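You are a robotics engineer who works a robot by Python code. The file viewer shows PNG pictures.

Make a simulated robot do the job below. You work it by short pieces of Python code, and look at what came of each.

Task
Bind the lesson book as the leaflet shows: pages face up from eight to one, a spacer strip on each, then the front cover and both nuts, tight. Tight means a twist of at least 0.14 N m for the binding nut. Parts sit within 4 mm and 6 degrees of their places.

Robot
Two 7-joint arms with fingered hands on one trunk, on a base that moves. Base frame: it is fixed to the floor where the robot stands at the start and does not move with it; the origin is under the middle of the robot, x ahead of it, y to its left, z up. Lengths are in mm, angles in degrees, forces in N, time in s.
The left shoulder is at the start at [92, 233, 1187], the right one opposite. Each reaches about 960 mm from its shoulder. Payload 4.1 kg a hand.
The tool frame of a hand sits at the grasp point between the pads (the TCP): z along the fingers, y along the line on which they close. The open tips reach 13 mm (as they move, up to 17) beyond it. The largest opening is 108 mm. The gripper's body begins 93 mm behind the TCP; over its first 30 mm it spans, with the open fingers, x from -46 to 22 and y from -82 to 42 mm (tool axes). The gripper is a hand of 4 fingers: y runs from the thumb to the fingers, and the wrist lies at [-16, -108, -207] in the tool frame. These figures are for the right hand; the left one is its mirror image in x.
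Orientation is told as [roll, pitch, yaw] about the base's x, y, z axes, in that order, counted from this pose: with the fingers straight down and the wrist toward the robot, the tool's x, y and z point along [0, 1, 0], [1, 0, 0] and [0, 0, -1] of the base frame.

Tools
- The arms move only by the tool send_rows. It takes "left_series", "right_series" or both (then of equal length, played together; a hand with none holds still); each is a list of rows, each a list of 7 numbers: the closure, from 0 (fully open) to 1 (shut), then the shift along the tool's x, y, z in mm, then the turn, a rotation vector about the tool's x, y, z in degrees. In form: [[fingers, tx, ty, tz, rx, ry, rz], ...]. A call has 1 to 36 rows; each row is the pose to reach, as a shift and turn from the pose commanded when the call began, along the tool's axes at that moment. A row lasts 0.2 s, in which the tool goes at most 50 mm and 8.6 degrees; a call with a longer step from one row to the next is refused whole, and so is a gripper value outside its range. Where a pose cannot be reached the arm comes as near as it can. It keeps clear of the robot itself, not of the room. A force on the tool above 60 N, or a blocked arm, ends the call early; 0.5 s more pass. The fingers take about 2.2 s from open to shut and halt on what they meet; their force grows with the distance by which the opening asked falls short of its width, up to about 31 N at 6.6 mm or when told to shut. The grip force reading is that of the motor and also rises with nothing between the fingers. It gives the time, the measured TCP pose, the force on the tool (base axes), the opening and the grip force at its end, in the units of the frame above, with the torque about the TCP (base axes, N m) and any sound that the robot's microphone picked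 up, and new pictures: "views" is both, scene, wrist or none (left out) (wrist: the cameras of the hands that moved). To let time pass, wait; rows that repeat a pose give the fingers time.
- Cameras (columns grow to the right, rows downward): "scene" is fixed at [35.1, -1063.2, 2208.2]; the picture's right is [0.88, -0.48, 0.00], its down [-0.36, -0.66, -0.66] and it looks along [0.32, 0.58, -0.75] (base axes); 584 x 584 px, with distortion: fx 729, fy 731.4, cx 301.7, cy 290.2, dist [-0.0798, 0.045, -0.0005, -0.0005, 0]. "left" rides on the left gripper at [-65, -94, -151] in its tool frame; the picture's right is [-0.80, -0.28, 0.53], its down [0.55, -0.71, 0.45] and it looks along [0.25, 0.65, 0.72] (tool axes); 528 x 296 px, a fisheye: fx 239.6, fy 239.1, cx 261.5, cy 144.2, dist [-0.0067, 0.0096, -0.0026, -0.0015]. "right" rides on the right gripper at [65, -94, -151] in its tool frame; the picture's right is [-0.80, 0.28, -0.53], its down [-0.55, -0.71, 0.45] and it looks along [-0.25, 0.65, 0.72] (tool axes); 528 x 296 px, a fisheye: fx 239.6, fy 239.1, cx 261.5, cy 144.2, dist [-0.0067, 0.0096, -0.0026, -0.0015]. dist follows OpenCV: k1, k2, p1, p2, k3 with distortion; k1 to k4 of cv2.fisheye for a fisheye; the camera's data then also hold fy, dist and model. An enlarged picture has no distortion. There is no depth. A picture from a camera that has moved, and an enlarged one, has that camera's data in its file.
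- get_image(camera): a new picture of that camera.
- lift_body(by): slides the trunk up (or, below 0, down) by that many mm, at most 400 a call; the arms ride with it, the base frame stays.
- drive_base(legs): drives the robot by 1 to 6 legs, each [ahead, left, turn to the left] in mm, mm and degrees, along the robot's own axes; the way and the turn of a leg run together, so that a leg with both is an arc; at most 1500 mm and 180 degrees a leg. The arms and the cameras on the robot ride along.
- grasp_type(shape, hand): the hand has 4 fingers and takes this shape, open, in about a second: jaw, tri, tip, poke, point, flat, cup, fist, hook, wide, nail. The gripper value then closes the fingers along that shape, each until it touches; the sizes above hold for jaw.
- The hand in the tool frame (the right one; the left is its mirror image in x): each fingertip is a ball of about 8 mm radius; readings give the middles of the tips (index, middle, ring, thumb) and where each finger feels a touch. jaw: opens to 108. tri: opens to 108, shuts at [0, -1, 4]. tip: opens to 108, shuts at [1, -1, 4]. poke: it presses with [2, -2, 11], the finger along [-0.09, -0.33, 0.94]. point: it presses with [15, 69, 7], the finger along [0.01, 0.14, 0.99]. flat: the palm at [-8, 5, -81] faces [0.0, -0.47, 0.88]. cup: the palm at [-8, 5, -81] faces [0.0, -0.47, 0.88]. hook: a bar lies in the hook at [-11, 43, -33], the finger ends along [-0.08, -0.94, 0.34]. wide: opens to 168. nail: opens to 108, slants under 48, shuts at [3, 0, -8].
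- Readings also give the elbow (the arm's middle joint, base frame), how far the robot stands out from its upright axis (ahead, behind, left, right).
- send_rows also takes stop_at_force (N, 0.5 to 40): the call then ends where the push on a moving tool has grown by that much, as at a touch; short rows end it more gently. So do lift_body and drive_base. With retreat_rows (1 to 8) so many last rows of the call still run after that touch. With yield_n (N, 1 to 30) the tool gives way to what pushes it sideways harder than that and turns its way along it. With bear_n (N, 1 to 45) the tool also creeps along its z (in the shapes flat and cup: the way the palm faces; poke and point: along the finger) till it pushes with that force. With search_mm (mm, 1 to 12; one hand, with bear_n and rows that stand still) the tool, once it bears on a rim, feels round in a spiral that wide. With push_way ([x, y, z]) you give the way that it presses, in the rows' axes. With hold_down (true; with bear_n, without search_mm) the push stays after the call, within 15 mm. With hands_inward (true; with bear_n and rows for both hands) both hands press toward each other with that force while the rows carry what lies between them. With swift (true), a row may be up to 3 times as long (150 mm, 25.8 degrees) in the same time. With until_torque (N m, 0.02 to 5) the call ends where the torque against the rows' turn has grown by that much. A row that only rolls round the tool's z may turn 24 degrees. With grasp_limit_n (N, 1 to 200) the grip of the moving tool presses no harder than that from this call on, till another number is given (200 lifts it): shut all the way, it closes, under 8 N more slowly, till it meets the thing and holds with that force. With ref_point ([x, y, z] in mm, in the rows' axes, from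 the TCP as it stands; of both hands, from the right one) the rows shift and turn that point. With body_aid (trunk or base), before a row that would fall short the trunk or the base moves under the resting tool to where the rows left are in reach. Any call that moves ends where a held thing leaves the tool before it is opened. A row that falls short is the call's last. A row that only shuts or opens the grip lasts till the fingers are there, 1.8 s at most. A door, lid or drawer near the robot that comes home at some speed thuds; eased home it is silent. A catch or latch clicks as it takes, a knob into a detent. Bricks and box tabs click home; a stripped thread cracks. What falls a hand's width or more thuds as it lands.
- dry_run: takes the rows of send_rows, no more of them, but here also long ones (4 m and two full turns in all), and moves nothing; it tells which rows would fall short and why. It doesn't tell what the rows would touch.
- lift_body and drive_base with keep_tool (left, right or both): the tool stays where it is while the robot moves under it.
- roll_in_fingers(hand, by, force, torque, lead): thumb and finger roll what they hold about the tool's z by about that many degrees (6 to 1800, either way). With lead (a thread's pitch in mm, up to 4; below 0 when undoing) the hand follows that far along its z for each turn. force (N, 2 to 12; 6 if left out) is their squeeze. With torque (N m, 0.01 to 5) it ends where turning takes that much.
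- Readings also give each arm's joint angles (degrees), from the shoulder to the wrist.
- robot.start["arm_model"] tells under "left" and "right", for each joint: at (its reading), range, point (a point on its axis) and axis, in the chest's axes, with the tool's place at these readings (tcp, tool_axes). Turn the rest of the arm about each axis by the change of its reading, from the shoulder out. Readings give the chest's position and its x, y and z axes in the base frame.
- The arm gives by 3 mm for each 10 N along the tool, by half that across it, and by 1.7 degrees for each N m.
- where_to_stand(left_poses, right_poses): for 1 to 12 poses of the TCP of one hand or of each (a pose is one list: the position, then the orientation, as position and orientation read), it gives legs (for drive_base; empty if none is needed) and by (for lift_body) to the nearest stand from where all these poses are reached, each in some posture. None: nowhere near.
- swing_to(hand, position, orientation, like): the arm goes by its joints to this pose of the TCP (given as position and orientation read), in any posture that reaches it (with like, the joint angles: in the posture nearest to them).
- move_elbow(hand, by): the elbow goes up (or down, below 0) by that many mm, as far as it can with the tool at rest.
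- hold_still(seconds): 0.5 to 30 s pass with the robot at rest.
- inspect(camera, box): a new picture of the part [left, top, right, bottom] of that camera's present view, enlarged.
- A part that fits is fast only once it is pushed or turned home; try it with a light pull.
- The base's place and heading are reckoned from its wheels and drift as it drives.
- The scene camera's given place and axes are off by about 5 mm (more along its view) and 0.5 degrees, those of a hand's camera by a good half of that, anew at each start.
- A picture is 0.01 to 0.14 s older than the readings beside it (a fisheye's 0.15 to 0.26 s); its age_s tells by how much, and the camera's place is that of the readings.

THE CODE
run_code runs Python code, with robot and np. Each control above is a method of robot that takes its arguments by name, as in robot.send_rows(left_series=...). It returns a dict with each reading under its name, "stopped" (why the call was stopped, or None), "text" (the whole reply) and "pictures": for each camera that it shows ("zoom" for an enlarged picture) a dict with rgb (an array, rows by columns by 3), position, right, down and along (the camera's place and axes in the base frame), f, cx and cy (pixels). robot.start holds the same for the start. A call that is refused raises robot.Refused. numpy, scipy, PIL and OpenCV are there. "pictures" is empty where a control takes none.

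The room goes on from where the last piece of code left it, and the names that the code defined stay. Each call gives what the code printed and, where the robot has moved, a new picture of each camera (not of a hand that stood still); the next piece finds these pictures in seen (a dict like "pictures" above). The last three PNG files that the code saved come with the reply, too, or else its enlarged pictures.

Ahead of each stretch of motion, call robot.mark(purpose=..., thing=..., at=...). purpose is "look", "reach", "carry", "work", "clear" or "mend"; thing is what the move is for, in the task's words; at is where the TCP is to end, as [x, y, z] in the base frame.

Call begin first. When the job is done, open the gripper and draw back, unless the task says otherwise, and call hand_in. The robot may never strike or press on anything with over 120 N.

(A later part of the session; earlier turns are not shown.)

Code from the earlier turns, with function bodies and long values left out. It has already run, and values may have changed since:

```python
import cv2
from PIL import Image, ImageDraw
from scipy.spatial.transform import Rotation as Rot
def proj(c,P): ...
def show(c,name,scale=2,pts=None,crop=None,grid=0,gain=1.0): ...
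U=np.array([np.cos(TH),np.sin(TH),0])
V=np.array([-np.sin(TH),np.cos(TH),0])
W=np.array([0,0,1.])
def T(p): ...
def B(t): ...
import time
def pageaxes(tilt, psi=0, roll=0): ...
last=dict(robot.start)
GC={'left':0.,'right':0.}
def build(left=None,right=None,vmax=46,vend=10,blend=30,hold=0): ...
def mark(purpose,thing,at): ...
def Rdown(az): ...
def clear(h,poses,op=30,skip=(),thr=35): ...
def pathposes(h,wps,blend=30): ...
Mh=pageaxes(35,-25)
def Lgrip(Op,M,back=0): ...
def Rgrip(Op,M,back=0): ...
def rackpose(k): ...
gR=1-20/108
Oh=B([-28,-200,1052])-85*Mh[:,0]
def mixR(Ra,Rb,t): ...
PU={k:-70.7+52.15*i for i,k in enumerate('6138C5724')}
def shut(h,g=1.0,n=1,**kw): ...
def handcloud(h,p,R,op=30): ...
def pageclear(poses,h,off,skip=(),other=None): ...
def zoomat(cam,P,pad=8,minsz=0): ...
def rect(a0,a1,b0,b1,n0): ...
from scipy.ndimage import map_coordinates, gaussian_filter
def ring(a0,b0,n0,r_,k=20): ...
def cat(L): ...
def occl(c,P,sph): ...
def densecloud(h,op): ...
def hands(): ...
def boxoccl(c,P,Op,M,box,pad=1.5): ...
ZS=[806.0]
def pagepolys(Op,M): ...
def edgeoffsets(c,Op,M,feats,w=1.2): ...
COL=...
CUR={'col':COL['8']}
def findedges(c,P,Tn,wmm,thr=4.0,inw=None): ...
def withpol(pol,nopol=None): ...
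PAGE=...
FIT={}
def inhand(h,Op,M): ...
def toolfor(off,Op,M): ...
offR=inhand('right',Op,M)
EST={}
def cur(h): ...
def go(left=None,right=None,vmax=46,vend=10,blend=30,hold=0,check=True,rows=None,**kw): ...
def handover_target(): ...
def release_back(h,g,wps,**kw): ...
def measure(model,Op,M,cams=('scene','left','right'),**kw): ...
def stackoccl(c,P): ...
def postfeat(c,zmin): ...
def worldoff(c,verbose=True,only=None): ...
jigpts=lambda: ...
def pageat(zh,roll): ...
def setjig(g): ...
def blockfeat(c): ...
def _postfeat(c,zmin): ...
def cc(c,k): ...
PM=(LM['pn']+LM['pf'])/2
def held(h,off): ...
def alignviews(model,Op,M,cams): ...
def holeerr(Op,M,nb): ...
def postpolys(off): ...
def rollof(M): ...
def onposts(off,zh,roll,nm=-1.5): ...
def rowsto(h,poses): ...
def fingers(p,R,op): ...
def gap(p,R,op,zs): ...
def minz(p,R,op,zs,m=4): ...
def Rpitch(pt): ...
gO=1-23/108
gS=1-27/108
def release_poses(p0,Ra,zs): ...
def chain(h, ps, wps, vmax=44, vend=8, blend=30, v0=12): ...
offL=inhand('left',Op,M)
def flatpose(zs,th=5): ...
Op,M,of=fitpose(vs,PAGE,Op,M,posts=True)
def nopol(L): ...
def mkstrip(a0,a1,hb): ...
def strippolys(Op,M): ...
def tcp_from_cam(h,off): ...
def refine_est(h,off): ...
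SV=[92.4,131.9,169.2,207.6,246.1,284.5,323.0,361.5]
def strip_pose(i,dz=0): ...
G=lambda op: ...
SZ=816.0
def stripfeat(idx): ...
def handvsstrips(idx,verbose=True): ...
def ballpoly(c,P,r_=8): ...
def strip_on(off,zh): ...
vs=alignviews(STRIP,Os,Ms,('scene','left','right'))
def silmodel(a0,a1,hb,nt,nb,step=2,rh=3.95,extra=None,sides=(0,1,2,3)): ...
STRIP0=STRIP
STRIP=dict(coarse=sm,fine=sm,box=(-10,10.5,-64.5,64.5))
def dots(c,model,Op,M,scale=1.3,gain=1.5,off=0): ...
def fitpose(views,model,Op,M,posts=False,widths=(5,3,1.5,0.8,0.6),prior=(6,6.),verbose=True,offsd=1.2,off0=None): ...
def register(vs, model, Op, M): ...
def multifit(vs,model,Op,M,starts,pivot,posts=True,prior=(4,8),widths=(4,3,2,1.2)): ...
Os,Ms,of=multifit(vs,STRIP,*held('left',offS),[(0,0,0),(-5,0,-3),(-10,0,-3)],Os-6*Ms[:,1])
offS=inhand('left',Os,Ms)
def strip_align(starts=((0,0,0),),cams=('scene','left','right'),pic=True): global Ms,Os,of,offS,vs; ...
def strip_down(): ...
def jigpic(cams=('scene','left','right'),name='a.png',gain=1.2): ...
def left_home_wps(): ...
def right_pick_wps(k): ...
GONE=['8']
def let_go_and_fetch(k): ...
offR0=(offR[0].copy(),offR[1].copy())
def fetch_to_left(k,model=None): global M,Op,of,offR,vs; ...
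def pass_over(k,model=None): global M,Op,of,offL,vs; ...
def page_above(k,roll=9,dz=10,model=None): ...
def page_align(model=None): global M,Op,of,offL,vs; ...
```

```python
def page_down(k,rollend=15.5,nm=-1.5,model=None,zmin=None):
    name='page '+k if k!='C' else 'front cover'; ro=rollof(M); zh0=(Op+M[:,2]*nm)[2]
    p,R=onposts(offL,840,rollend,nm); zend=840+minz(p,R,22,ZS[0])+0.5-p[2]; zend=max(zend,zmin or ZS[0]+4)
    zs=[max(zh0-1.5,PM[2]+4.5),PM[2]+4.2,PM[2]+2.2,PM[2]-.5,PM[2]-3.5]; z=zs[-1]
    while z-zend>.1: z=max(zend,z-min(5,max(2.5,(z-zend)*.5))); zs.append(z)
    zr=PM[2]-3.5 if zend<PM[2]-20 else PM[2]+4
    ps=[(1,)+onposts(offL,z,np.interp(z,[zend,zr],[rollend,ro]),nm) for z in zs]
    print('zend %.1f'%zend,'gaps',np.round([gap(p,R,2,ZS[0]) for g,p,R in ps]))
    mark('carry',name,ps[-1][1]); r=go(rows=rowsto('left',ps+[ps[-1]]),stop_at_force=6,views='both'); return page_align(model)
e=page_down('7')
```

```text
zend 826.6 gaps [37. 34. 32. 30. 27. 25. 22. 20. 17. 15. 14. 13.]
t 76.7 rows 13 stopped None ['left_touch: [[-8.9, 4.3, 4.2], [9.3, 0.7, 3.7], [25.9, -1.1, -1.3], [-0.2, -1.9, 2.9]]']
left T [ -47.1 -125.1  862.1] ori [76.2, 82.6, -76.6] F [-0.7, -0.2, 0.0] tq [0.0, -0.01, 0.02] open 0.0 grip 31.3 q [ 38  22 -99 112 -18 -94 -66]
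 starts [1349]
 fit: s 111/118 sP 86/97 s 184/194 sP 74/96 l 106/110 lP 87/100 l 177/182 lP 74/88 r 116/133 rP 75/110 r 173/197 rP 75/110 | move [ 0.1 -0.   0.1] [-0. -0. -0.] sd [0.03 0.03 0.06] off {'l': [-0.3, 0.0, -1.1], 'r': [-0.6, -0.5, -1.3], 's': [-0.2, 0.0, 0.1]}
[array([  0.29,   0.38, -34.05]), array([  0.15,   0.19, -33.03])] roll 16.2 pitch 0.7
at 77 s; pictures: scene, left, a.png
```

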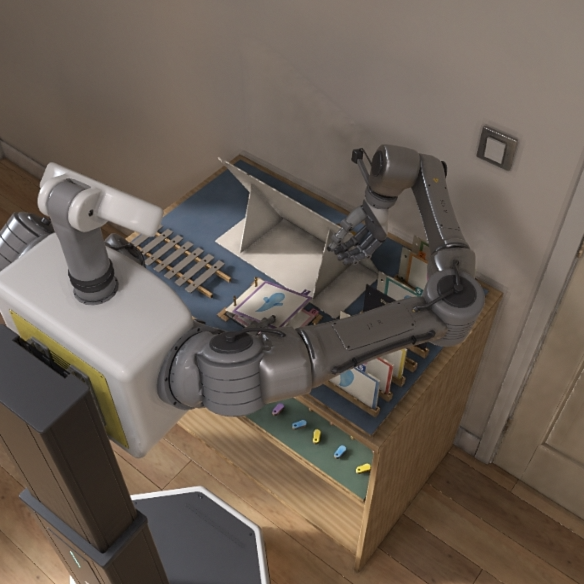

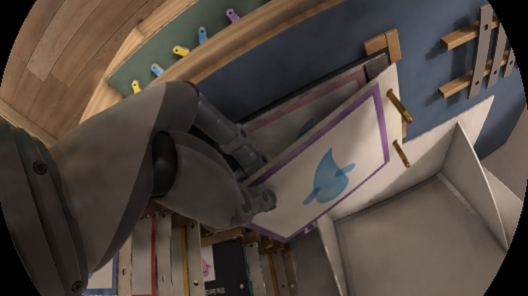

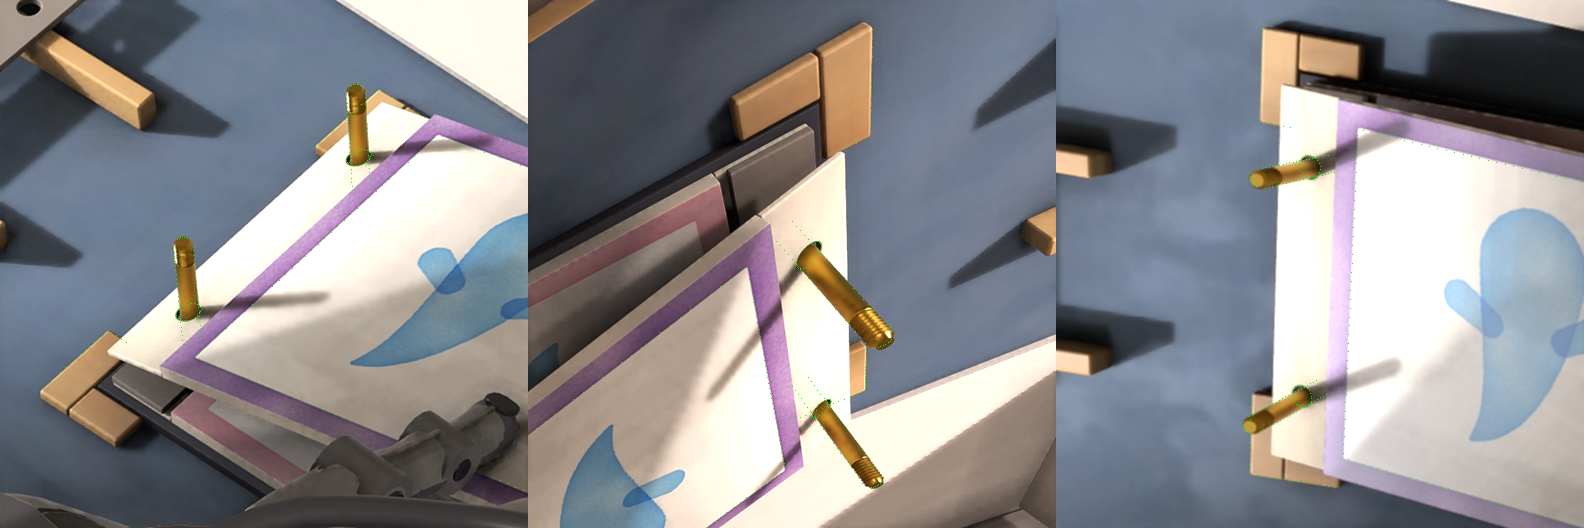

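```python
Rstrip=Rdown(-90)@Rot.from_euler('y',-6,degrees=True).as_matrix()
def strip_pose(i,dz=0):
    vt=(SV[i]+SV[i+1])/2-0.25 if i<7 else SV[i]+20.5
    return B([-17,vt-22.4,820.0+dz]),Rstrip
def release_poses(p0,Ra,zs):
    z0=max(p0[2],minz(p0,Ra,22,zs,3.5)); p0=np.array([p0[0],p0[1],z0]); ps=[(gO,p0,Ra),(gO,p0,Ra)]; Rb=Rpitch(36); du=-43.5-T(p0)[0]
    for f in(.15,.35,.55,.75,.92,1.0):
        R=mixR(Ra,Rb,f); p=p0+U*du*f; p[2]=minz(p,R,22,zs,4.5); p[2]=max(p[2],ps[-1][1][2]-8); ps.append((gO,p,R))
    p1=ps[-1][1]
    for s_ in(5,13,24,38): ps.append((gO,p1-U*s_+W*max(0,s_-20)*.3,Rb))
    return ps
def check_flat(k,model=None,th=5):
    model=model or PAGE; O0,M0=flatpose(ZS[0]-th,th); vs=alignviews(model,O0,M0,('scene','right'))
    O1,M1,of=multifit(vs,model,O0,M0,[(0,0,0)],O0,prior=(3,2),widths=(3,2,1.2))
    print('placed',k,np.round(T(O1),1),'expected z %.1f'%O0[2],'roll %.1f pitch %.1f yaw %.1f'%(rollof(M1),np.degrees(np.arcsin(M1[2,1])),np.degrees(np.arcsin(M1[:,1]@V))))
    show(np.hstack([cv2.resize(c['rgb'],(528,528)) for k_,c in vs[1::2]]),'a.png',1,gain=1.1); return O1,M1
def lay_and_go(k,i):
    p0,Ra=cur('left'); ps=release_poses(p0,Ra,ZS[0]); n1=len(ps); pS,RS=strip_pose(i,15); Rb=ps[-1][2]; zc=max(895,ps[-1][1][2]+35)
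    ps=chain('left',ps,[(gS,B([-105,-70,zc]),mixR(Rb,RS,.3)),(gS,B([-40,70,zc]),mixR(Rb,RS,.85)),(gS,pS+W*30,RS),(gS,pS,RS)],vend=5,blend=25); ps+=[ps[-1]]*2
    print(len(ps),clear('left',[x[1:] for x in ps[n1:-6]],op=25,skip=tuple('p'+x for x in GONE)))
    if len(ps)>36: raise RuntimeError('long')
    mark('clear','page '+k,ps[n1-1][1]); go(rows=rowsto('left',ps[:n1])) if False else None
    mark('reach','spacer strip',pS) if False else None
    r=go(rows=rowsto('left',ps),views='both'); ZS[0]+=5; O1,M1=check_flat(k); return O1,M1
def lay_and_go(k,i):
    p0,Ra=cur('left'); ps=release_poses(p0,Ra,ZS[0]); mark('clear','page '+k,ps[-1][1]); go(rows=rowsto('left',ps))
    pS,RS=strip_pose(i,15); p1,Rb=cur('left'); zc=max(895,p1[2]+35)
    wl=[(gS,B([-105,-70,zc]),mixR(Rb,RS,.3)),(gS,B([-40,70,zc]),mixR(Rb,RS,.85)),(gS,pS+W*30,RS),(gS,pS,RS)]
    print(clear('left',pathposes('left',wl,25)[3:-5],op=25,skip=tuple('p'+x for x in GONE)))
    mark('reach','spacer strip',pS); go(left=wl,vend=5,blend=25,hold=2,views='both'); ZS[0]+=5; return check_flat(k)
O1,M1=lay_and_go('7',1)
STRIPTOP=STRIP0
def stripfeat(idx):
    L=[]
    for i in idx:
        P,Tn,_=STRIPTOP['fine']; M_=pageaxes(0); L.append((P@M_.T+B([-10,SV[i],SZ]),Tn@M_.T))
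    return cat(L)
pc=handvsstrips([1,2,3]); print(T(strip_pose(1,15)[0]),last['left_fingertips']); show(np.zeros((8,8,3),np.uint8),'b.png',1)
```

```text
t 80.6 rows 12 stopped None []
left T [ -81.2 -127.1  848.8] ori [-0.1, 54.1, -156.8] F [-1.4, 0.3, -0.3] tq [-0.02, -0.02, 0.0] open 22.2 grip 0.0 q [ 43  24 -86 123  26 -99 -80]
{'table': 29, 'posts': 20}
t 85.1 rows 19 stopped None []
left T [-18.6 126.9 835.2] ori [-5.9, 0.0, -66.4] F [-0.1, -0.5, -0.3] tq [-0.03, 0.03, -0.01] open 25.6 grip 0.1 q [ 23  44 -27 101  84 -83 -55]
 starts [946]
 fit: s 105/108 sP 107/137 s 157/162 sP 95/136 r 115/123 rP 82/131 r 191/206 rP 101/146 | move [-0.  0. -0.] [-0.  0. -0.] sd [0.04 0.04 0.08] off {'r': [0.1, -0.3, -0.3], 's': [-0.1, -0.0, 0.1]}
placed 7 [  0.9   1.1 813.9] expected z 814.2 roll -0.0 pitch -0.0 yaw 0.4
 hand by camera [-18.2 127.2 835.2] reading [-18.6 126.9 835.2] est [-17.7 127.4 835.1] sd [0.05 0.03 0.09] 506 521 [ 0.    0.24 -0.03]
[-17.  127.9 835. ] [[-7.9, 21.1, 3.3], [9.1, 20.2, 5.1], [27.4, 22.7, 1.1], [1.5, -21.8, 3.7]]
at 85 s; pictures: scene, left, a.png, b.png
```

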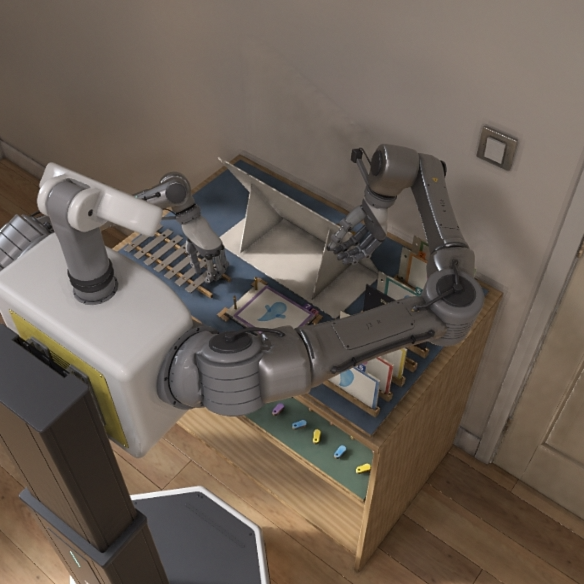

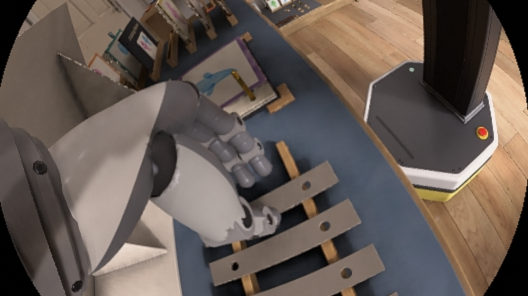

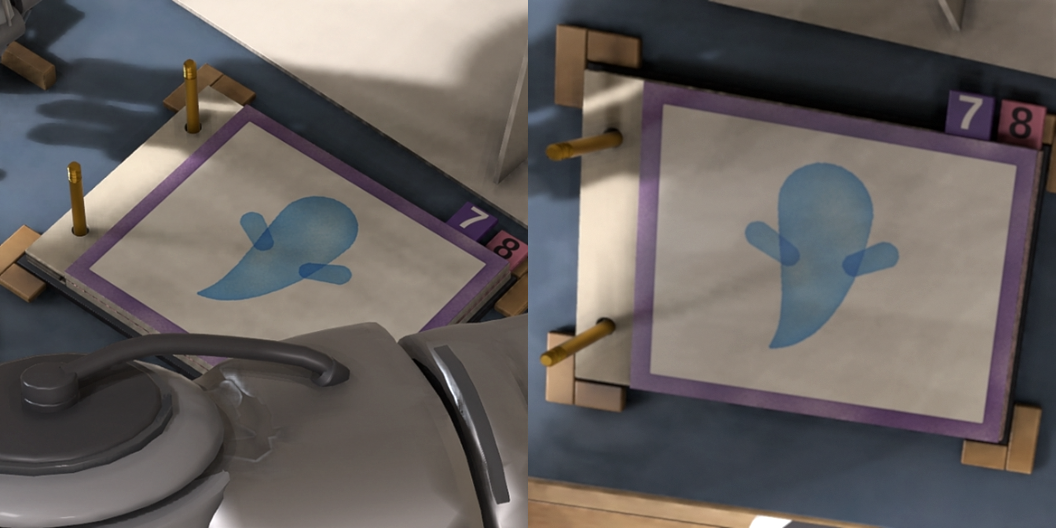

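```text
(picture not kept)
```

```python
ZS[0]=O1[2]+2.5
def nopic(): Image.new('RGB',(8,8)).save('z.png')
def grip_strip(i,pc):
    global Os,Ms,offS
    EST['left']=(pc,cur('left')[1]); p,R=strip_pose(i); p0,Ra=cur('left'); mark('reach','spacer strip',p)
    ps=[(gS,p+W*dz,R) for dz in(10.5,6,2.5,0,0,0)]
    r=go(rows=rowsto('left',ps)); idx=[j for j in(i,i+1,i+2) if j<8]; pc=handvsstrips(idx[1:] or idx)
    if abs(pc[2]-p[2])>0.8:
        dz=p[2]-pc[2]; go(rows=rowsto('left',[(gS,cur('left')[0]+W*dz,R)]*3)); pc=handvsstrips(idx[1:] or idx)
        if abs(pc[2]-p[2])>1.0: raise RuntimeError('height')
    EST['left']=(pc,cur('left')[1])
    r=shut('left',grasp_limit_n=5,n=3,views='both')
    O0,M0=B([-10,SV[i]-1,SZ]),pageaxes(0); P=rect(-14,14,-66,66,0)@M0.T+O0; vs=[(k,zoomat(k,P)) for k in('scene','left')]
    Os,Ms,of=multifit(vs,STRIP,O0,M0,[(0,0,0),(0,0,4)],O0,posts=False,prior=(2,4)); offS=inhand('left',Os,Ms)
    print('strip',np.round(T(Os),1),'roll %.1f pitch %.1f yaw %.1f'%(rollof(Ms),np.degrees(np.arcsin(Ms[2,1])),np.degrees(np.arcsin(Ms[:,1]@V))),np.round(offS[0],1))
    Image.fromarray(np.hstack([dots(c,STRIP,Os,Ms,1.0,off=of[k],gain=1.3) for k,c in vs])).save('a.png')
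grip_strip(1,pc)
```

```text
t 86.4 rows 6 stopped None []
left T [-14.7 128.2 818.2] ori [-5.9, 0.0, -66.4] F [-0.4, -0.2, 0.2] tq [-0.02, -0.04, -0.02] open 25.6 grip 0.1 q [ 23  44 -28  99  84 -82 -57]
 hand by camera [-15.9 126.8 819.2] reading [-14.7 128.2 818.2] est [-16.5 128.  819.6] sd [0.05 0.03 0.15] 356 362 [-0.06  0.12 -0.06]
t 87.7 None ['left_touch: [[-8.7, 11.0, 4.3], [9.1, 9.7, 4.4], [26.7, 6.6, 1.2], [0.8, -10.8, 2.5]]']
left T [-14.7 128.2 818.3] ori [-5.9, 0.0, -66.4] F [0.0, -0.1, 0.8] tq [0.04, 0.02, 0.0] open 16.0 grip 5.3 q [ 23  44 -28  99  84 -82 -57]
[[-7.6, 16.9, 4.4], [10.8, 14.8, 4.4], [27.8, 13.6, 1.5], [0.3, -17.6, 3.1]]
 starts [38, 99]
 fit: s 72/86 l 25/41 | move [0.5 0.1 1. ] [ 0.4 -0.3 -0.3] sd [0.8  0.91 1.05] off {'l': [-1.9, 0.0, 0.0], 's': [1.9, -0.1, 0.4]}
strip [ -9.8 128.9 818.8] roll 7.5 pitch 6.6 yaw 1.6 [ 6.1 -2.1 -0.2]
at 88 s; pictures: scene, left, a.png
```

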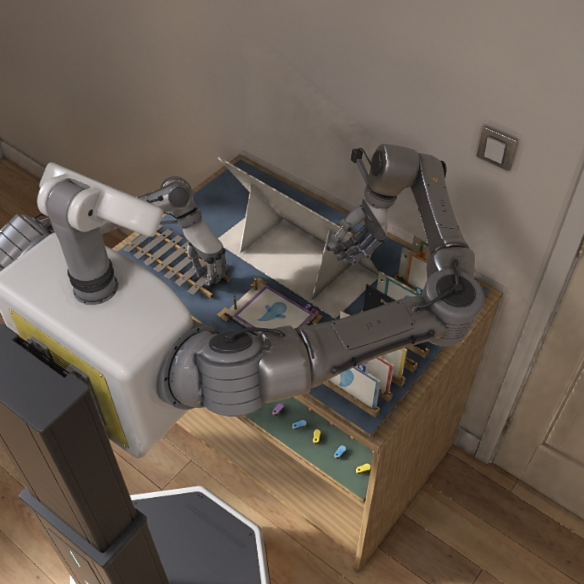

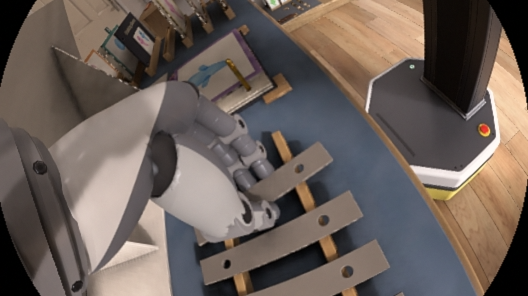

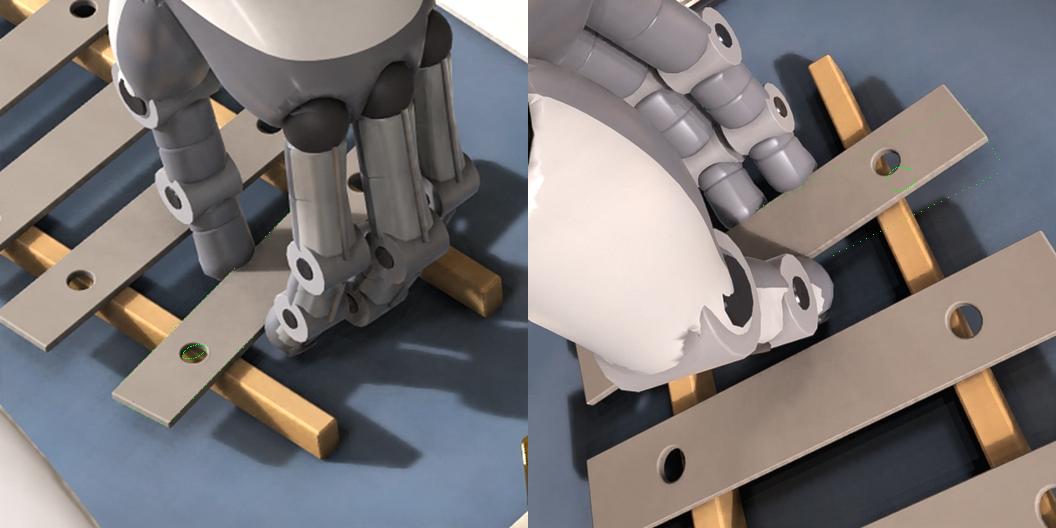

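```python
def coarse(vs,model,Op,M,pivot,grid,off0=None,top=3):
    # grid: dict of ranges for da,db,dn,pitch(rot a),roll(rot b),yaw(rot n)
    G6=np.stack(np.meshgrid(*[np.array(grid.get(k,[0]),float) for k in('da','db','dn','pitch','roll','yaw')],indexing='ij'),-1).reshape(-1,6)
    Q=Rot.from_rotvec(np.radians(G6[:,3:])@M.T).as_matrix(); Oc=pivot+Q@(Op-pivot)+G6[:,:3]@M.T; Mc=Q@M; sc=np.zeros(len(G6)); sph=hands()
    for k,c in vs:
        mod=model['fine']; Pm,Tm,_=mod(c,Op,M) if callable(mod) else mod; P=Pm@M.T+Op; H=c['rgb'].shape[0]; uv=proj(c,P)
        vis=~occl(c,P,(sph[0],sph[1]+2))&(uv.min(1)>5)&(uv.max(1)<H-5); Pm,Tm,P,uv=Pm[vis],Tm[vis],P[vis],uv[vis]
        if len(P)<10: continue
        t=proj(c,P+Tm@M.T*.3)-uv; t/=np.linalg.norm(t,axis=1)[:,None]; nr=np.c_[-t[:,1],t[:,0]]
        ppm=np.median(np.linalg.norm(proj(c,P+c['right']*1.0)-uv,axis=1)); im=np.sqrt(c['rgb'].astype(np.float32))*16; s_=max(1,ppm*.55)
        gx=gaussian_filter(im,(s_,s_,0),order=(0,1,0))*s_; gy=gaussian_filter(im,(s_,s_,0),order=(1,0,0))*s_
        X=proj(c,(np.einsum('nij,pj->npi',Mc,Pm)+Oc[:,None]+(off0 or {}).get(k,0)).reshape(-1,3)).reshape(len(G6),-1,2); X=np.clip(np.round(X).astype(int),0,H-1)
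        g=np.linalg.norm(gx[X[...,1],X[...,0]]*nr[None,:,0,None]+gy[X[...,1],X[...,0]]*nr[None,:,1,None],axis=2); sc+=np.sqrt(np.minimum(g,16)).mean(1)
    out=[]
    for i in np.argsort(-sc):
        if all(np.abs(G6[i]-G6[j]).max()>2.1 for j in out): out.append(i)
        if len(out)==top: break
    return [(Oc[i],Mc[i]) for i in out],G6[out[0]]
def bestfit(vs,model,Op,M,pivot,grid,posts=True,off0=None,prior=(3,5),top=3):
    off0=off0 or (register(vs,model,Op,M) if posts else None); cands,g=coarse(vs,model,Op,M,pivot,grid,off0,top); res_=[]
    for O1,M1 in cands:
        O1,M1,of=fitpose(vs,model,O1,M1,posts=posts,widths=(2,1.2,.8),prior=prior,verbose=False,off0=off0); res_.append((FIT['good'],O1,M1,of))
    print(' coarse',g,[int(x[0]) for x in res_]); _,O1,M1,of=max(res_,key=lambda x:x[0])
    return fitpose(vs,model,O1,M1,posts=posts,widths=(1.2,.8,.6),prior=prior,off0=of)
def strip_on_rails(i):
    global Os,Ms,offS
    O0,M0=B([-10,T(cur('left')[0])[1]+.5,SZ]),pageaxes(0); P=rect(-16,16,-66,66,0)@M0.T+O0; vs=[(k,zoomat(k,P)) for k in('scene','left')]
    offl=tcp_from_cam('left',0)-cur('left')[0]
    Os,Ms,of=bestfit(vs,STRIP,O0,M0,O0-7*M0[:,1],dict(da=np.arange(-3,3.1,.75),db=[-1,0,1],dn=[0,1.2],yaw=np.arange(-2,12.1,1),pitch=[-1.5,0,1.5]),posts=False,off0={'left':offl,'scene':np.zeros(3)},prior=(1.5,3))
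    offS=inhand('left',Os,Ms)
    print('strip',np.round(T(Os),1),'roll %.1f pitch %.1f yaw %.1f'%(rollof(Ms),np.degrees(np.arcsin(Ms[2,1])),np.degrees(np.arcsin(Ms[:,1]@V))),np.round(offS[0],1))
    Image.fromarray(np.hstack([dots(c,STRIP,Os,Ms,1.0,off=of[k],gain=1.3) for k,c in vs])).save('a.png')
t0=time.time(); strip_on_rails(1); print(time.time()-t0)
```

```text
coarse [-0.75 -1.    1.2   0.    0.    6.  ] [181, 182, 180]
 fit: s 93/101 l 89/99 | move [-0.4  0.1  0.4] [-0.   0.1  0. ] sd [0.75 0.83 0.88] off {'l': [-0.2, 0.8, 0.8], 's': [0.1, -0.5, -0.6]}
strip [-10.8 128.8 817.5] roll -0.9 pitch -0.2 yaw 6.0 [ 5.3 -2.1  1.2]
4.252132892608643
at 88 s; pictures: a.png
```

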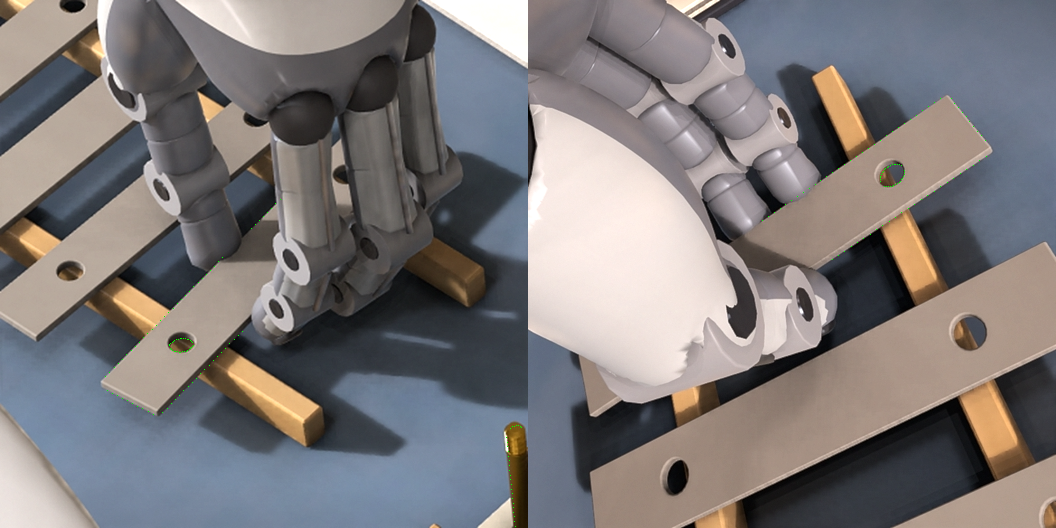

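```python
def strip_align(cams=('scene','left','right'),wide=True):
    global Os,Ms,offS,of,vs
    O0,M0=held('left',offS); vs=alignviews(STRIP,O0,M0,cams)
    grid=dict(da=np.arange(-3,3.1,1),db=[-2,-1,0,1,2],dn=[-2.5,-1.2,0,1.2],yaw=np.arange(-6,4.1,1.25),pitch=np.arange(-7.5,4.6,1.5)) if wide else dict(da=[-1.5,-.75,0,.75,1.5],db=[-1.5,0,1.5],dn=[-1,0,1],yaw=[-1,0,1],pitch=[-1,0,1])
    Os,Ms,of=bestfit(vs,STRIP,O0,M0,O0-6*M0[:,1],grid,top=3 if wide else 1); offS=inhand('left',Os,Ms); e=holeerr(Os,Ms,-1.5)
    print(e,'roll %.1f pitch %.1f'%(rollof(Ms),np.degrees(np.arcsin(Ms[2,1]))),np.round(offS[0],1))
    Image.fromarray(np.hstack([dots(c,STRIP,Os,Ms,1.0,off=of[k],gain=1.3) for k,c in vs])).save('a.png'); return e
def strip_above():
    global offS
    offS=(offS[0]*[1,.3,0]+[0,0,3.4],offS[1])
    p0,Ra=cur('left'); p,R=strip_on(offS,PM[2]+8.5); mark('carry','spacer strip',p)
    r=go(left=[(1,p0+W*58-V*8,Ra),(1,p+W*9+V*20,R),(1,p,R)],vmax=32,vend=4,blend=16,hold=2,views='both'); print(last['left_fingertips'])
    return strip_align()
e=strip_above()
```

```text
t 90.0 rows 10 stopped None ['left_touch: [[-8.4, 11.3, 4.0], [9.1, 9.7, 5.2], [26.5, 7.2, 0.9], [0.7, -11.0, 3.4]]']
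left T [ -2.7   0.5 871.3] ori [-5.9, -1.1, -72.3] F [0.1, 0.0, 0.1] tq [0.02, -0.01, -0.01] open 15.9 grip 4.8 q [ 32  35 -34 104  81 -84 -46]
[[-7.6, 16.9, 4.4], [10.8, 14.8, 4.4], [27.8, 13.6, 1.5], [0.3, -17.6, 3.1]]
 coarse [0.   1.   1.2  0.   0.   0.25] [376, 375, 376]
 fit: s 87/97 sP 43/49 l 82/99 lP 44/54 r 85/101 rP 32/43 | move [-0. -0. -0.] [-0.  0.  0.] sd [0.07 0.1  0.18] off {'l': [1.1, -0.0, 1.0], 'r': [-0.4, 0.5, -0.6], 's': [-0.1, -0.0, -0.0]}
[array([1.93, 0.13, 7.88]), array([1.79, 0.26, 8.04])] roll 0.8 pitch 0.1 [ 6.1 -0.9  2.3]
at 90 s; pictures: scene, left, a.png
```

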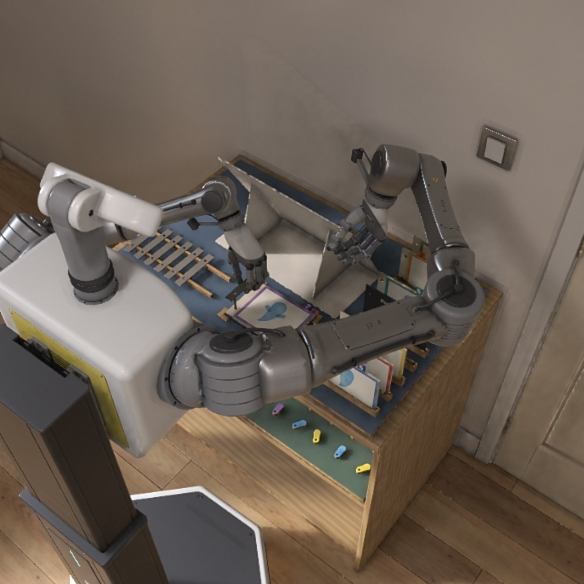

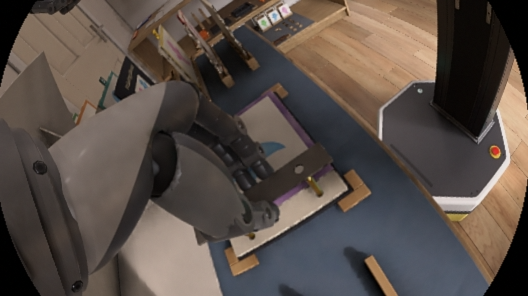

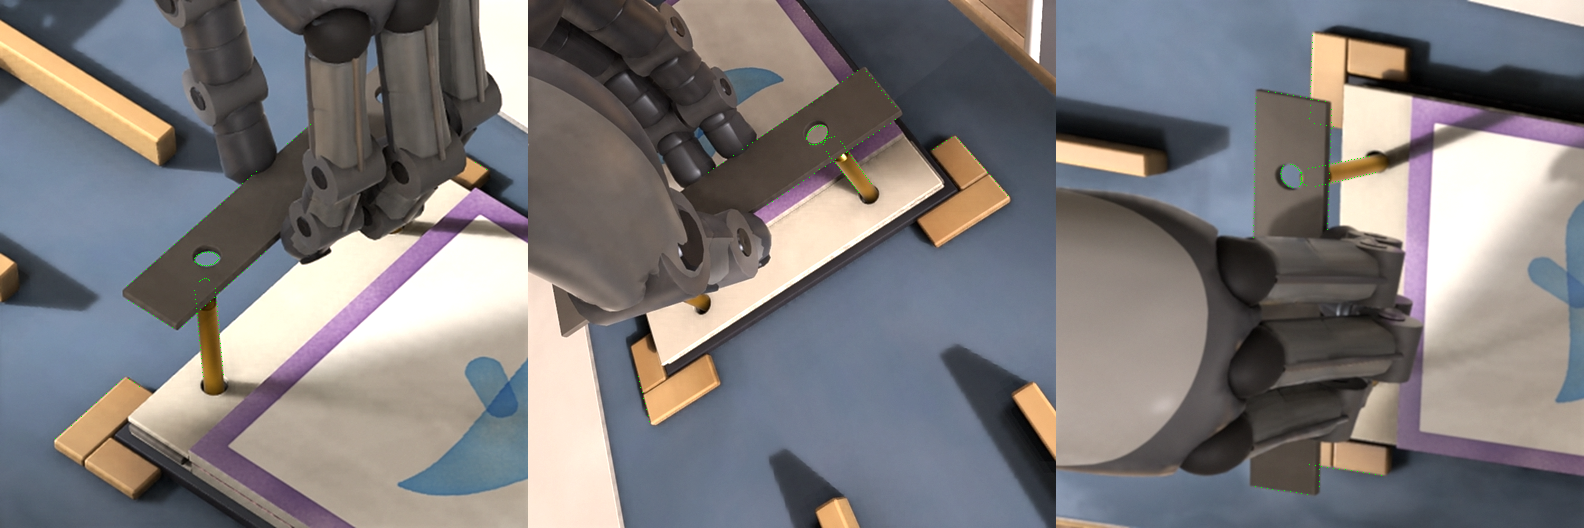

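```python
def strip_down():
    zend=ZS[0]+11.2; z0=PM[2]+1.5; zs=[z0+5.5,z0+3.5,z0+1.5,z0-1,z0-4]; z=zs[-1]
    while z-zend>0.1: z=max(zend,z-min(10,max(3,(z-zend)*.55))); zs.append(z)
    zs=[z for z in zs if z>=zend-1e-6]
    ps=[(1,)+strip_on(offS,z) for z in zs]; ps[-1]=(1,ps[-1][1]+0.3*V,ps[-1][2]); mark('carry','spacer strip',ps[-1][1])
    r=go(rows=rowsto('left',ps+[ps[-1]]),views='both'); jigpic(); return r
r=strip_down()
```

```text
t 92.6 rows 11 stopped None ['left_touch: [[-9.1, 10.6, 5.1], [8.2, 8.9, 0.8], [26.6, 7.2, -4.4], [1.4, -11.5, 3.2]]']
left T [ -5.6   1.1 832.8] ori [-5.9, -0.5, -72.3] F [1.3, 1.1, 1.5] tq [-0.01, -0.01, 0.04] open 15.7 grip 5.0 q [ 30  34 -37 101  78 -82 -49]
at 93 s; pictures: scene, left, a.png
```

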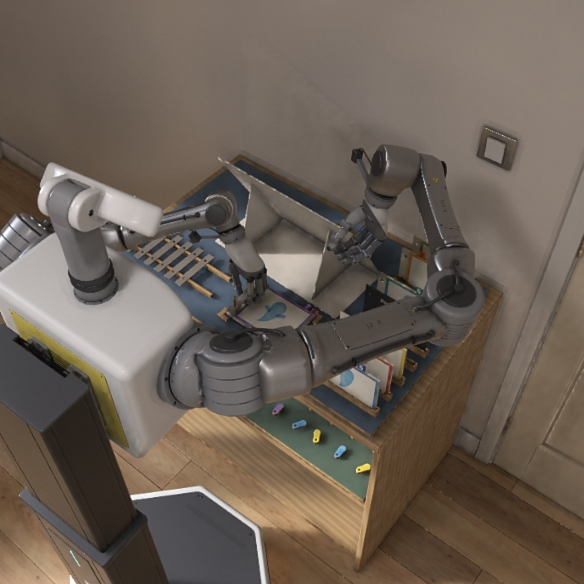

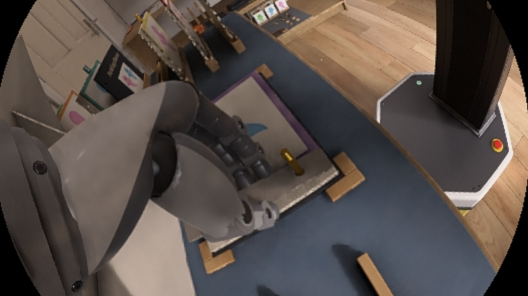

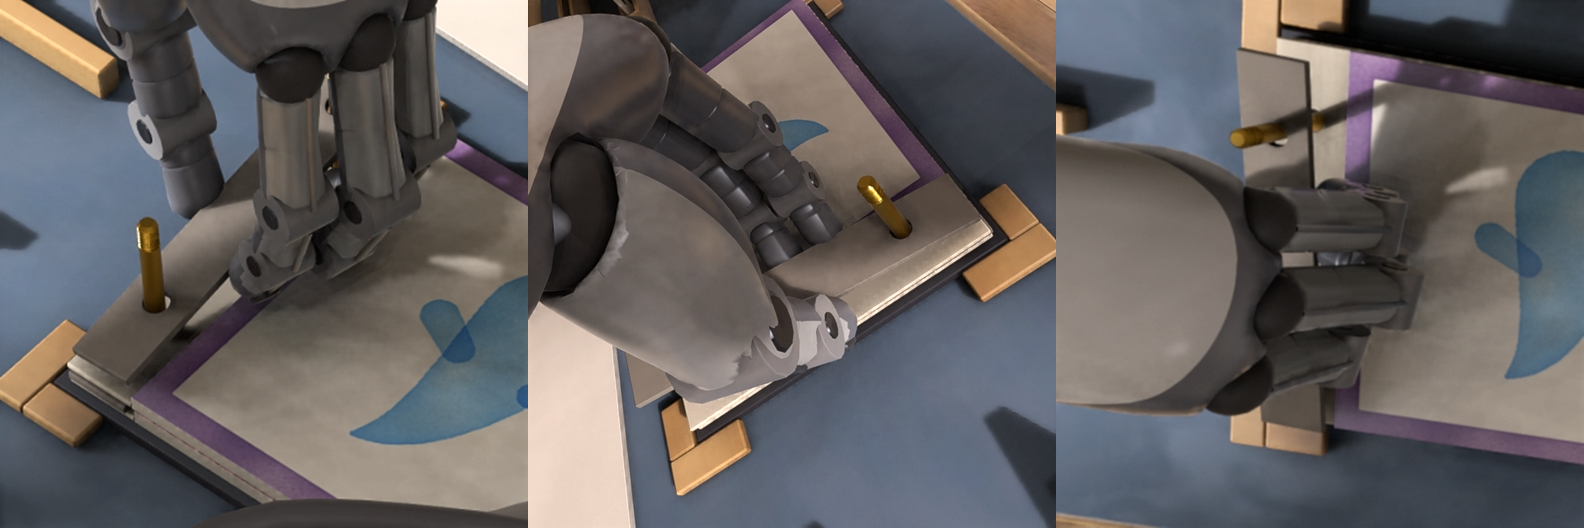

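```python
p,R=cur('left'); mark('clear','spacer strip',p)
r=go(rows=rowsto('left',[(G(31),p,R)]*3),views='both'); jigpic()
```

```text
t 94.3 rows 3 stopped None []
left T [ -7.4   1.3 831.9] ori [-5.9, -0.5, -72.3] F [0.2, -0.3, -0.1] tq [-0.02, 0.01, -0.02] open 27.7 grip 0.1 q [ 30  34 -37 101  78 -82 -49]
at 94 s; pictures: scene, left, a.png
```

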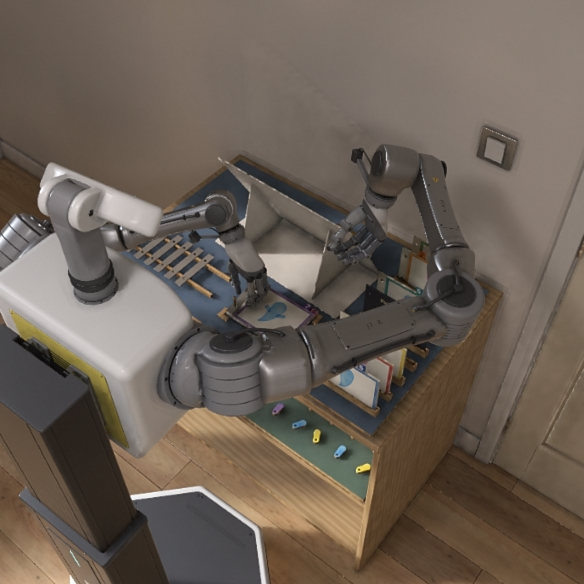

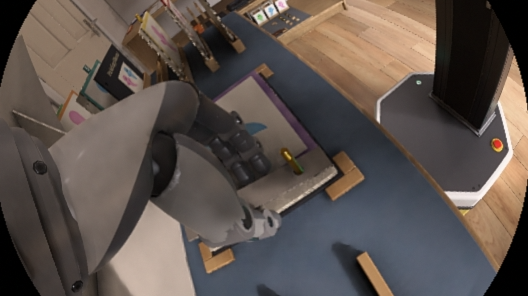

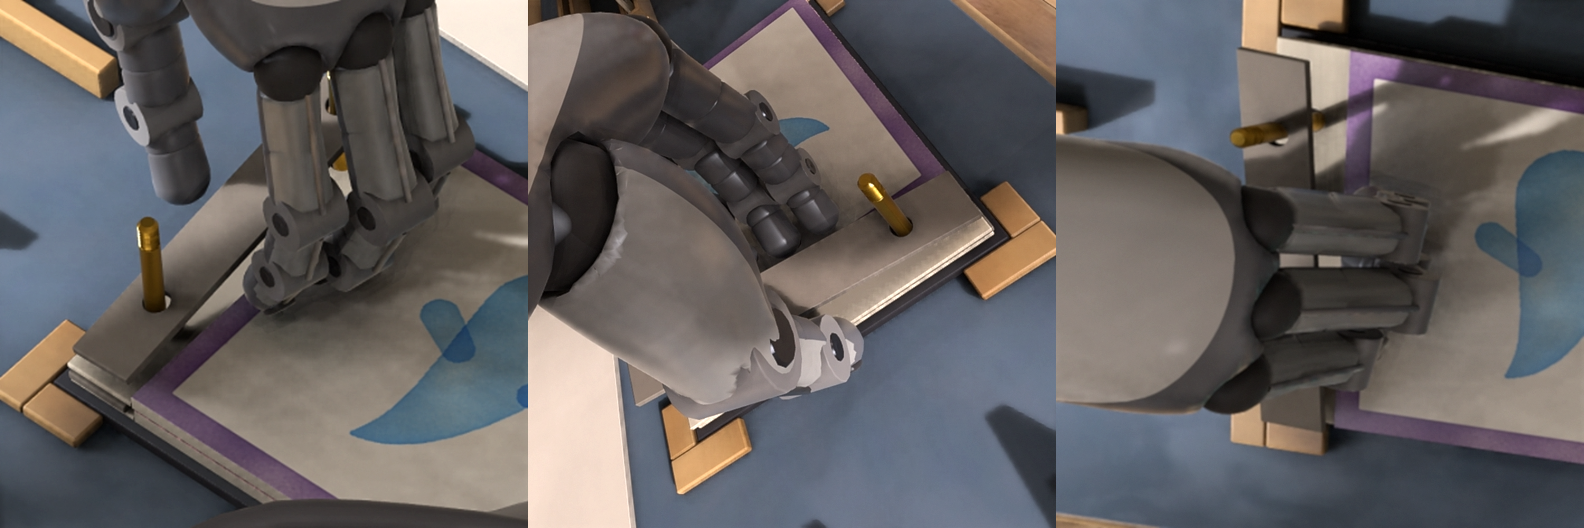

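```python
M0=pageaxes(12); O0=np.array([PM[0],PM[1],831.]); vs=alignviews(STRIP,O0,M0,('scene','left','right'))
Os,Ms,of=bestfit(vs,STRIP,O0,M0,O0,dict(da=[-1,0,1],dn=np.arange(-4,4.1,1),pitch=np.arange(-4,4.1,1),roll=[-10,-5,0,5,10]))
print(holeerr(Os,Ms,0),T(Os),'roll %.1f pitch %.1f'%(rollof(Ms),np.degrees(np.arcsin(Ms[2,1]))),last['left_fingertips'])
pc=tcp_from_cam('left',of['left']); EST['left']=(pc,cur('left')[1]); p,R=cur('left'); tips=np.array(last['left_fingertips'])@R.T+p; print(np.array([T(t_) for t_ in tips]))
Image.fromarray(np.hstack([dots(c,STRIP,Os,Ms,1.0,off=of[k],gain=1.3) for k,c in vs])).save('a.png')
```

```text
coarse [ 0.  0.  0. -3. -5.  0.] [366, 365, 365]
 fit: s 84/103 sP 46/52 l 70/90 lP 46/56 r 80/93 rP 39/50 | move [-0. -0. -0.] [-0.  0.  0.] sd [0.06 0.07 0.14] off {'l': [-0.1, -0.5, 0.1], 'r': [-0.8, 0.6, -1.2], 's': [-0.3, 0.0, -0.1]}
[array([  0.26,  -0.23, -34.33]), array([ -0.93,   0.07, -21.39])] [ -0.07   0.44 831.12] roll 4.8 pitch 9.3 [[-7.9, 23.1, 4.7], [9.9, 23.3, 4.7], [27.4, 24.3, 0.5], [2.0, -24.1, 4.2]]
[[-17.12 -20.61 829.64]
 [  0.47 -22.64 827.8 ]
 [ 18.11 -25.45 830.18]
 [ -2.43  25.32 828.82]]
at 94 s; pictures: a.png
```

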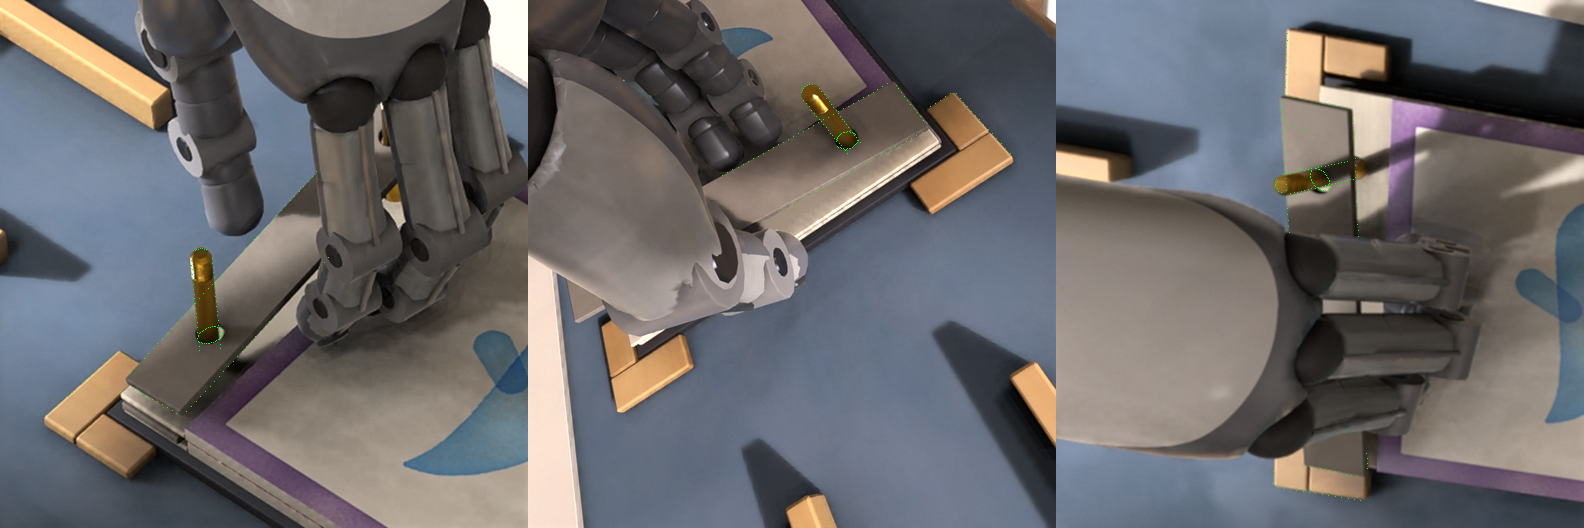

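```python
p,R=cur('left'); R2=R@Rot.from_euler('y',-6,degrees=True).as_matrix(); ringtip=np.array([27.4,24.3,0.5])
at_=lambda z:B([24,0.5,z+8])-R2@ringtip
mark('mend','spacer strip',at_(824))
r=go(left=[(G(31),p+W*22,R),(G(31),at_(841),R2)],vmax=14,vend=6,blend=5)
r=go(rows=rowsto('left',[(G(31),at_(z),R2) for z in(838,835,832,829,826,824,824)]),stop_at_force=6,views='both'); jigpic()
```

```text
t 95.7 rows 5 stopped None []
left T [  0.4  27.4 853.3] ori [-11.8, -0.1, -72.7] F [0.6, -0.6, -0.2] tq [0.01, 0.03, 0.01] open 27.7 grip 0.1 q [ 34  36 -35  96  85 -88 -49]
t 97.3 rows 7 stopped None []
left T [  0.7  27.9 836.7] ori [-11.8, -0.1, -72.7] F [-0.8, 0.2, -0.3] tq [-0.01, -0.02, -0.01] open 27.7 grip 0.1 q [ 34  35 -36  94  84 -86 -51]
at 97 s; pictures: scene, left, a.png
```

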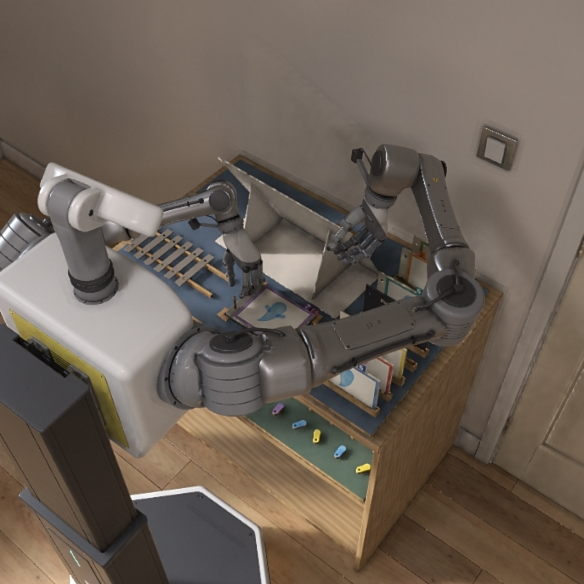

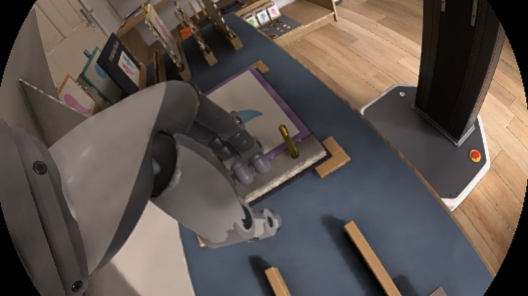

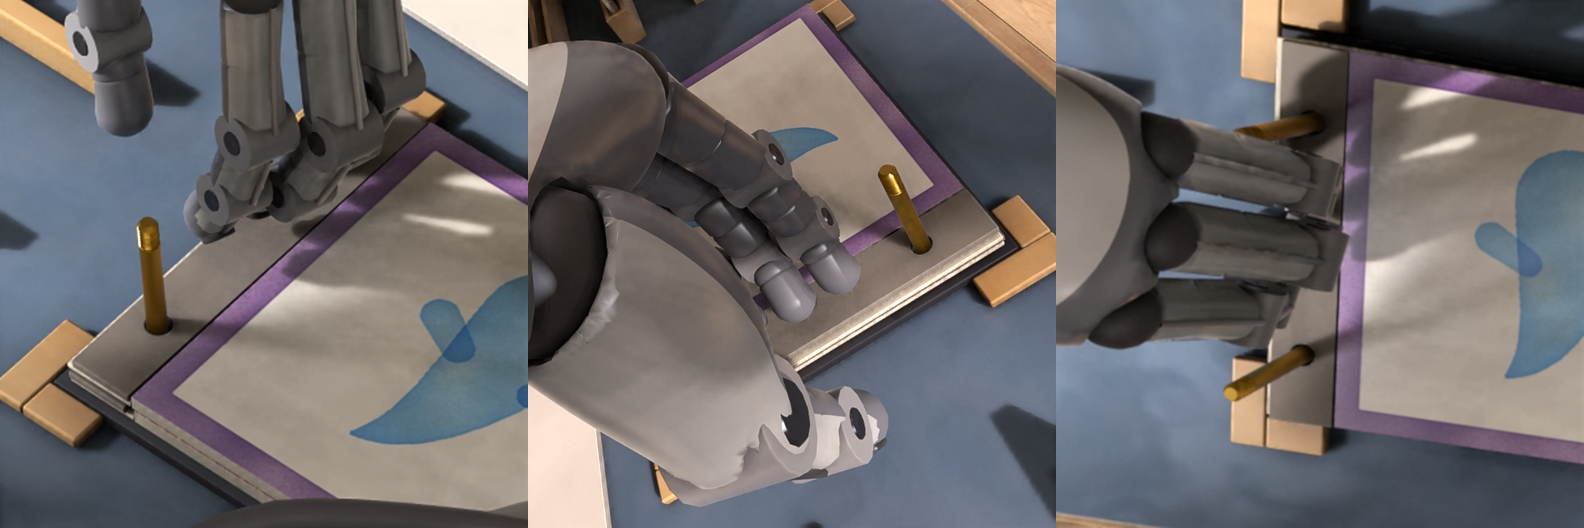

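```python
def check_strip(cams=('scene',)):
    O0,M0=np.array([PM[0],PM[1],ZS[0]-1.5]),pageaxes(0); vs=alignviews(STRIP0,O0,M0,cams)
    O1,M1,of=fitpose(vs,STRIP0,O0,M0,posts=True,widths=(2,1.2,.8),prior=(1.5,2),off0=register(vs,STRIP0,O0,M0))
    print('strip lies',np.round(T(O1),1),'expected z %.1f'%O0[2],'roll %.1f pitch %.1f'%(rollof(M1),np.degrees(np.arcsin(M1[2,1]))))
check_strip(('scene','left','right'))
def let_go_and_fetch(k,opened=False):
    wl=left_home_wps(); wr=right_pick_wps(k); skip=tuple('p'+x for x in GONE)
    print(clear('left',pathposes('left',wl),op=30,skip=skip+('table','strips')),clear('right',pathposes('right',wr,20),op=20,skip=skip+('p'+k,)))
    GC['left']=G(30); rows=build(wl,wr,vmax=46,vend=6,blend=20); n=1 if opened else 2
    if opened: rows['left_series']+=[rows['left_series'][-1]]
    else: rows['left_series']=[[G(30),0,0,0,0,0,0]]*2+rows['left_series']
    rows['right_series']=rows['right_series']+[rows['right_series'][-1]]*n
    mark('reach','page '+k if k!='C' else 'front cover',wr[-1][1])
    return go(rows=rows,views='both')
def right_pick_wps(k):
    p,R=Rgrip(*rackpose(k)); p0,Ra=cur('right'); t=T(p); w=[]
    if t[0]>110: w.append((gR,B([min(t[0],130),-345,1090]),mixR(Ra,R,.7)))
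    return w+[(gR,p+W*(120 if t[0]>110 else 125),R),(gR,p+W*50,R),(gR,p,R)]
r=let_go_and_fetch('6',opened=True); jigpic(('scene',))
```

```text
fit: s 121/128 sP 56/68 l 75/91 lP 38/65 r 107/142 rP 83/126 | move [ 0.3 -0.1 -0.3] [-0.3 -0.5  0.3] sd [0.05 0.07 0.13] off {'l': [-0.4, 0.1, 0.3], 'r': [-0.7, 0.5, -1.0], 's': [-0.3, 0.1, -0.0]}
strip lies [  0.1   0.3 814.6] expected z 814.9 roll 0.5 pitch -0.3
{'panel': 10, 'p6': 26, 'posts': 9} {'p1': 4}
t 103.3 rows 26 stopped None []
left T [ -81.6 -221.1 1021.2] ori [-179.7, 55.2, -1.4] F [-0.2, -0.5, -1.0] tq [-0.02, 0.01, 0.02] open 27.4 grip 0.0 q [  56   18 -116  113  -47  -97  -68]
right T [ -70.9 -359.4  919.8] ori [0.0, 0.1, 23.7] F [-0.4, 0.0, 0.5] tq [0.02, -0.03, 0.02] open 21.1 grip 0.1 q [  49   69  -69  136 -150   77  -93]
at 103 s; pictures: scene, right, left, a.png
```

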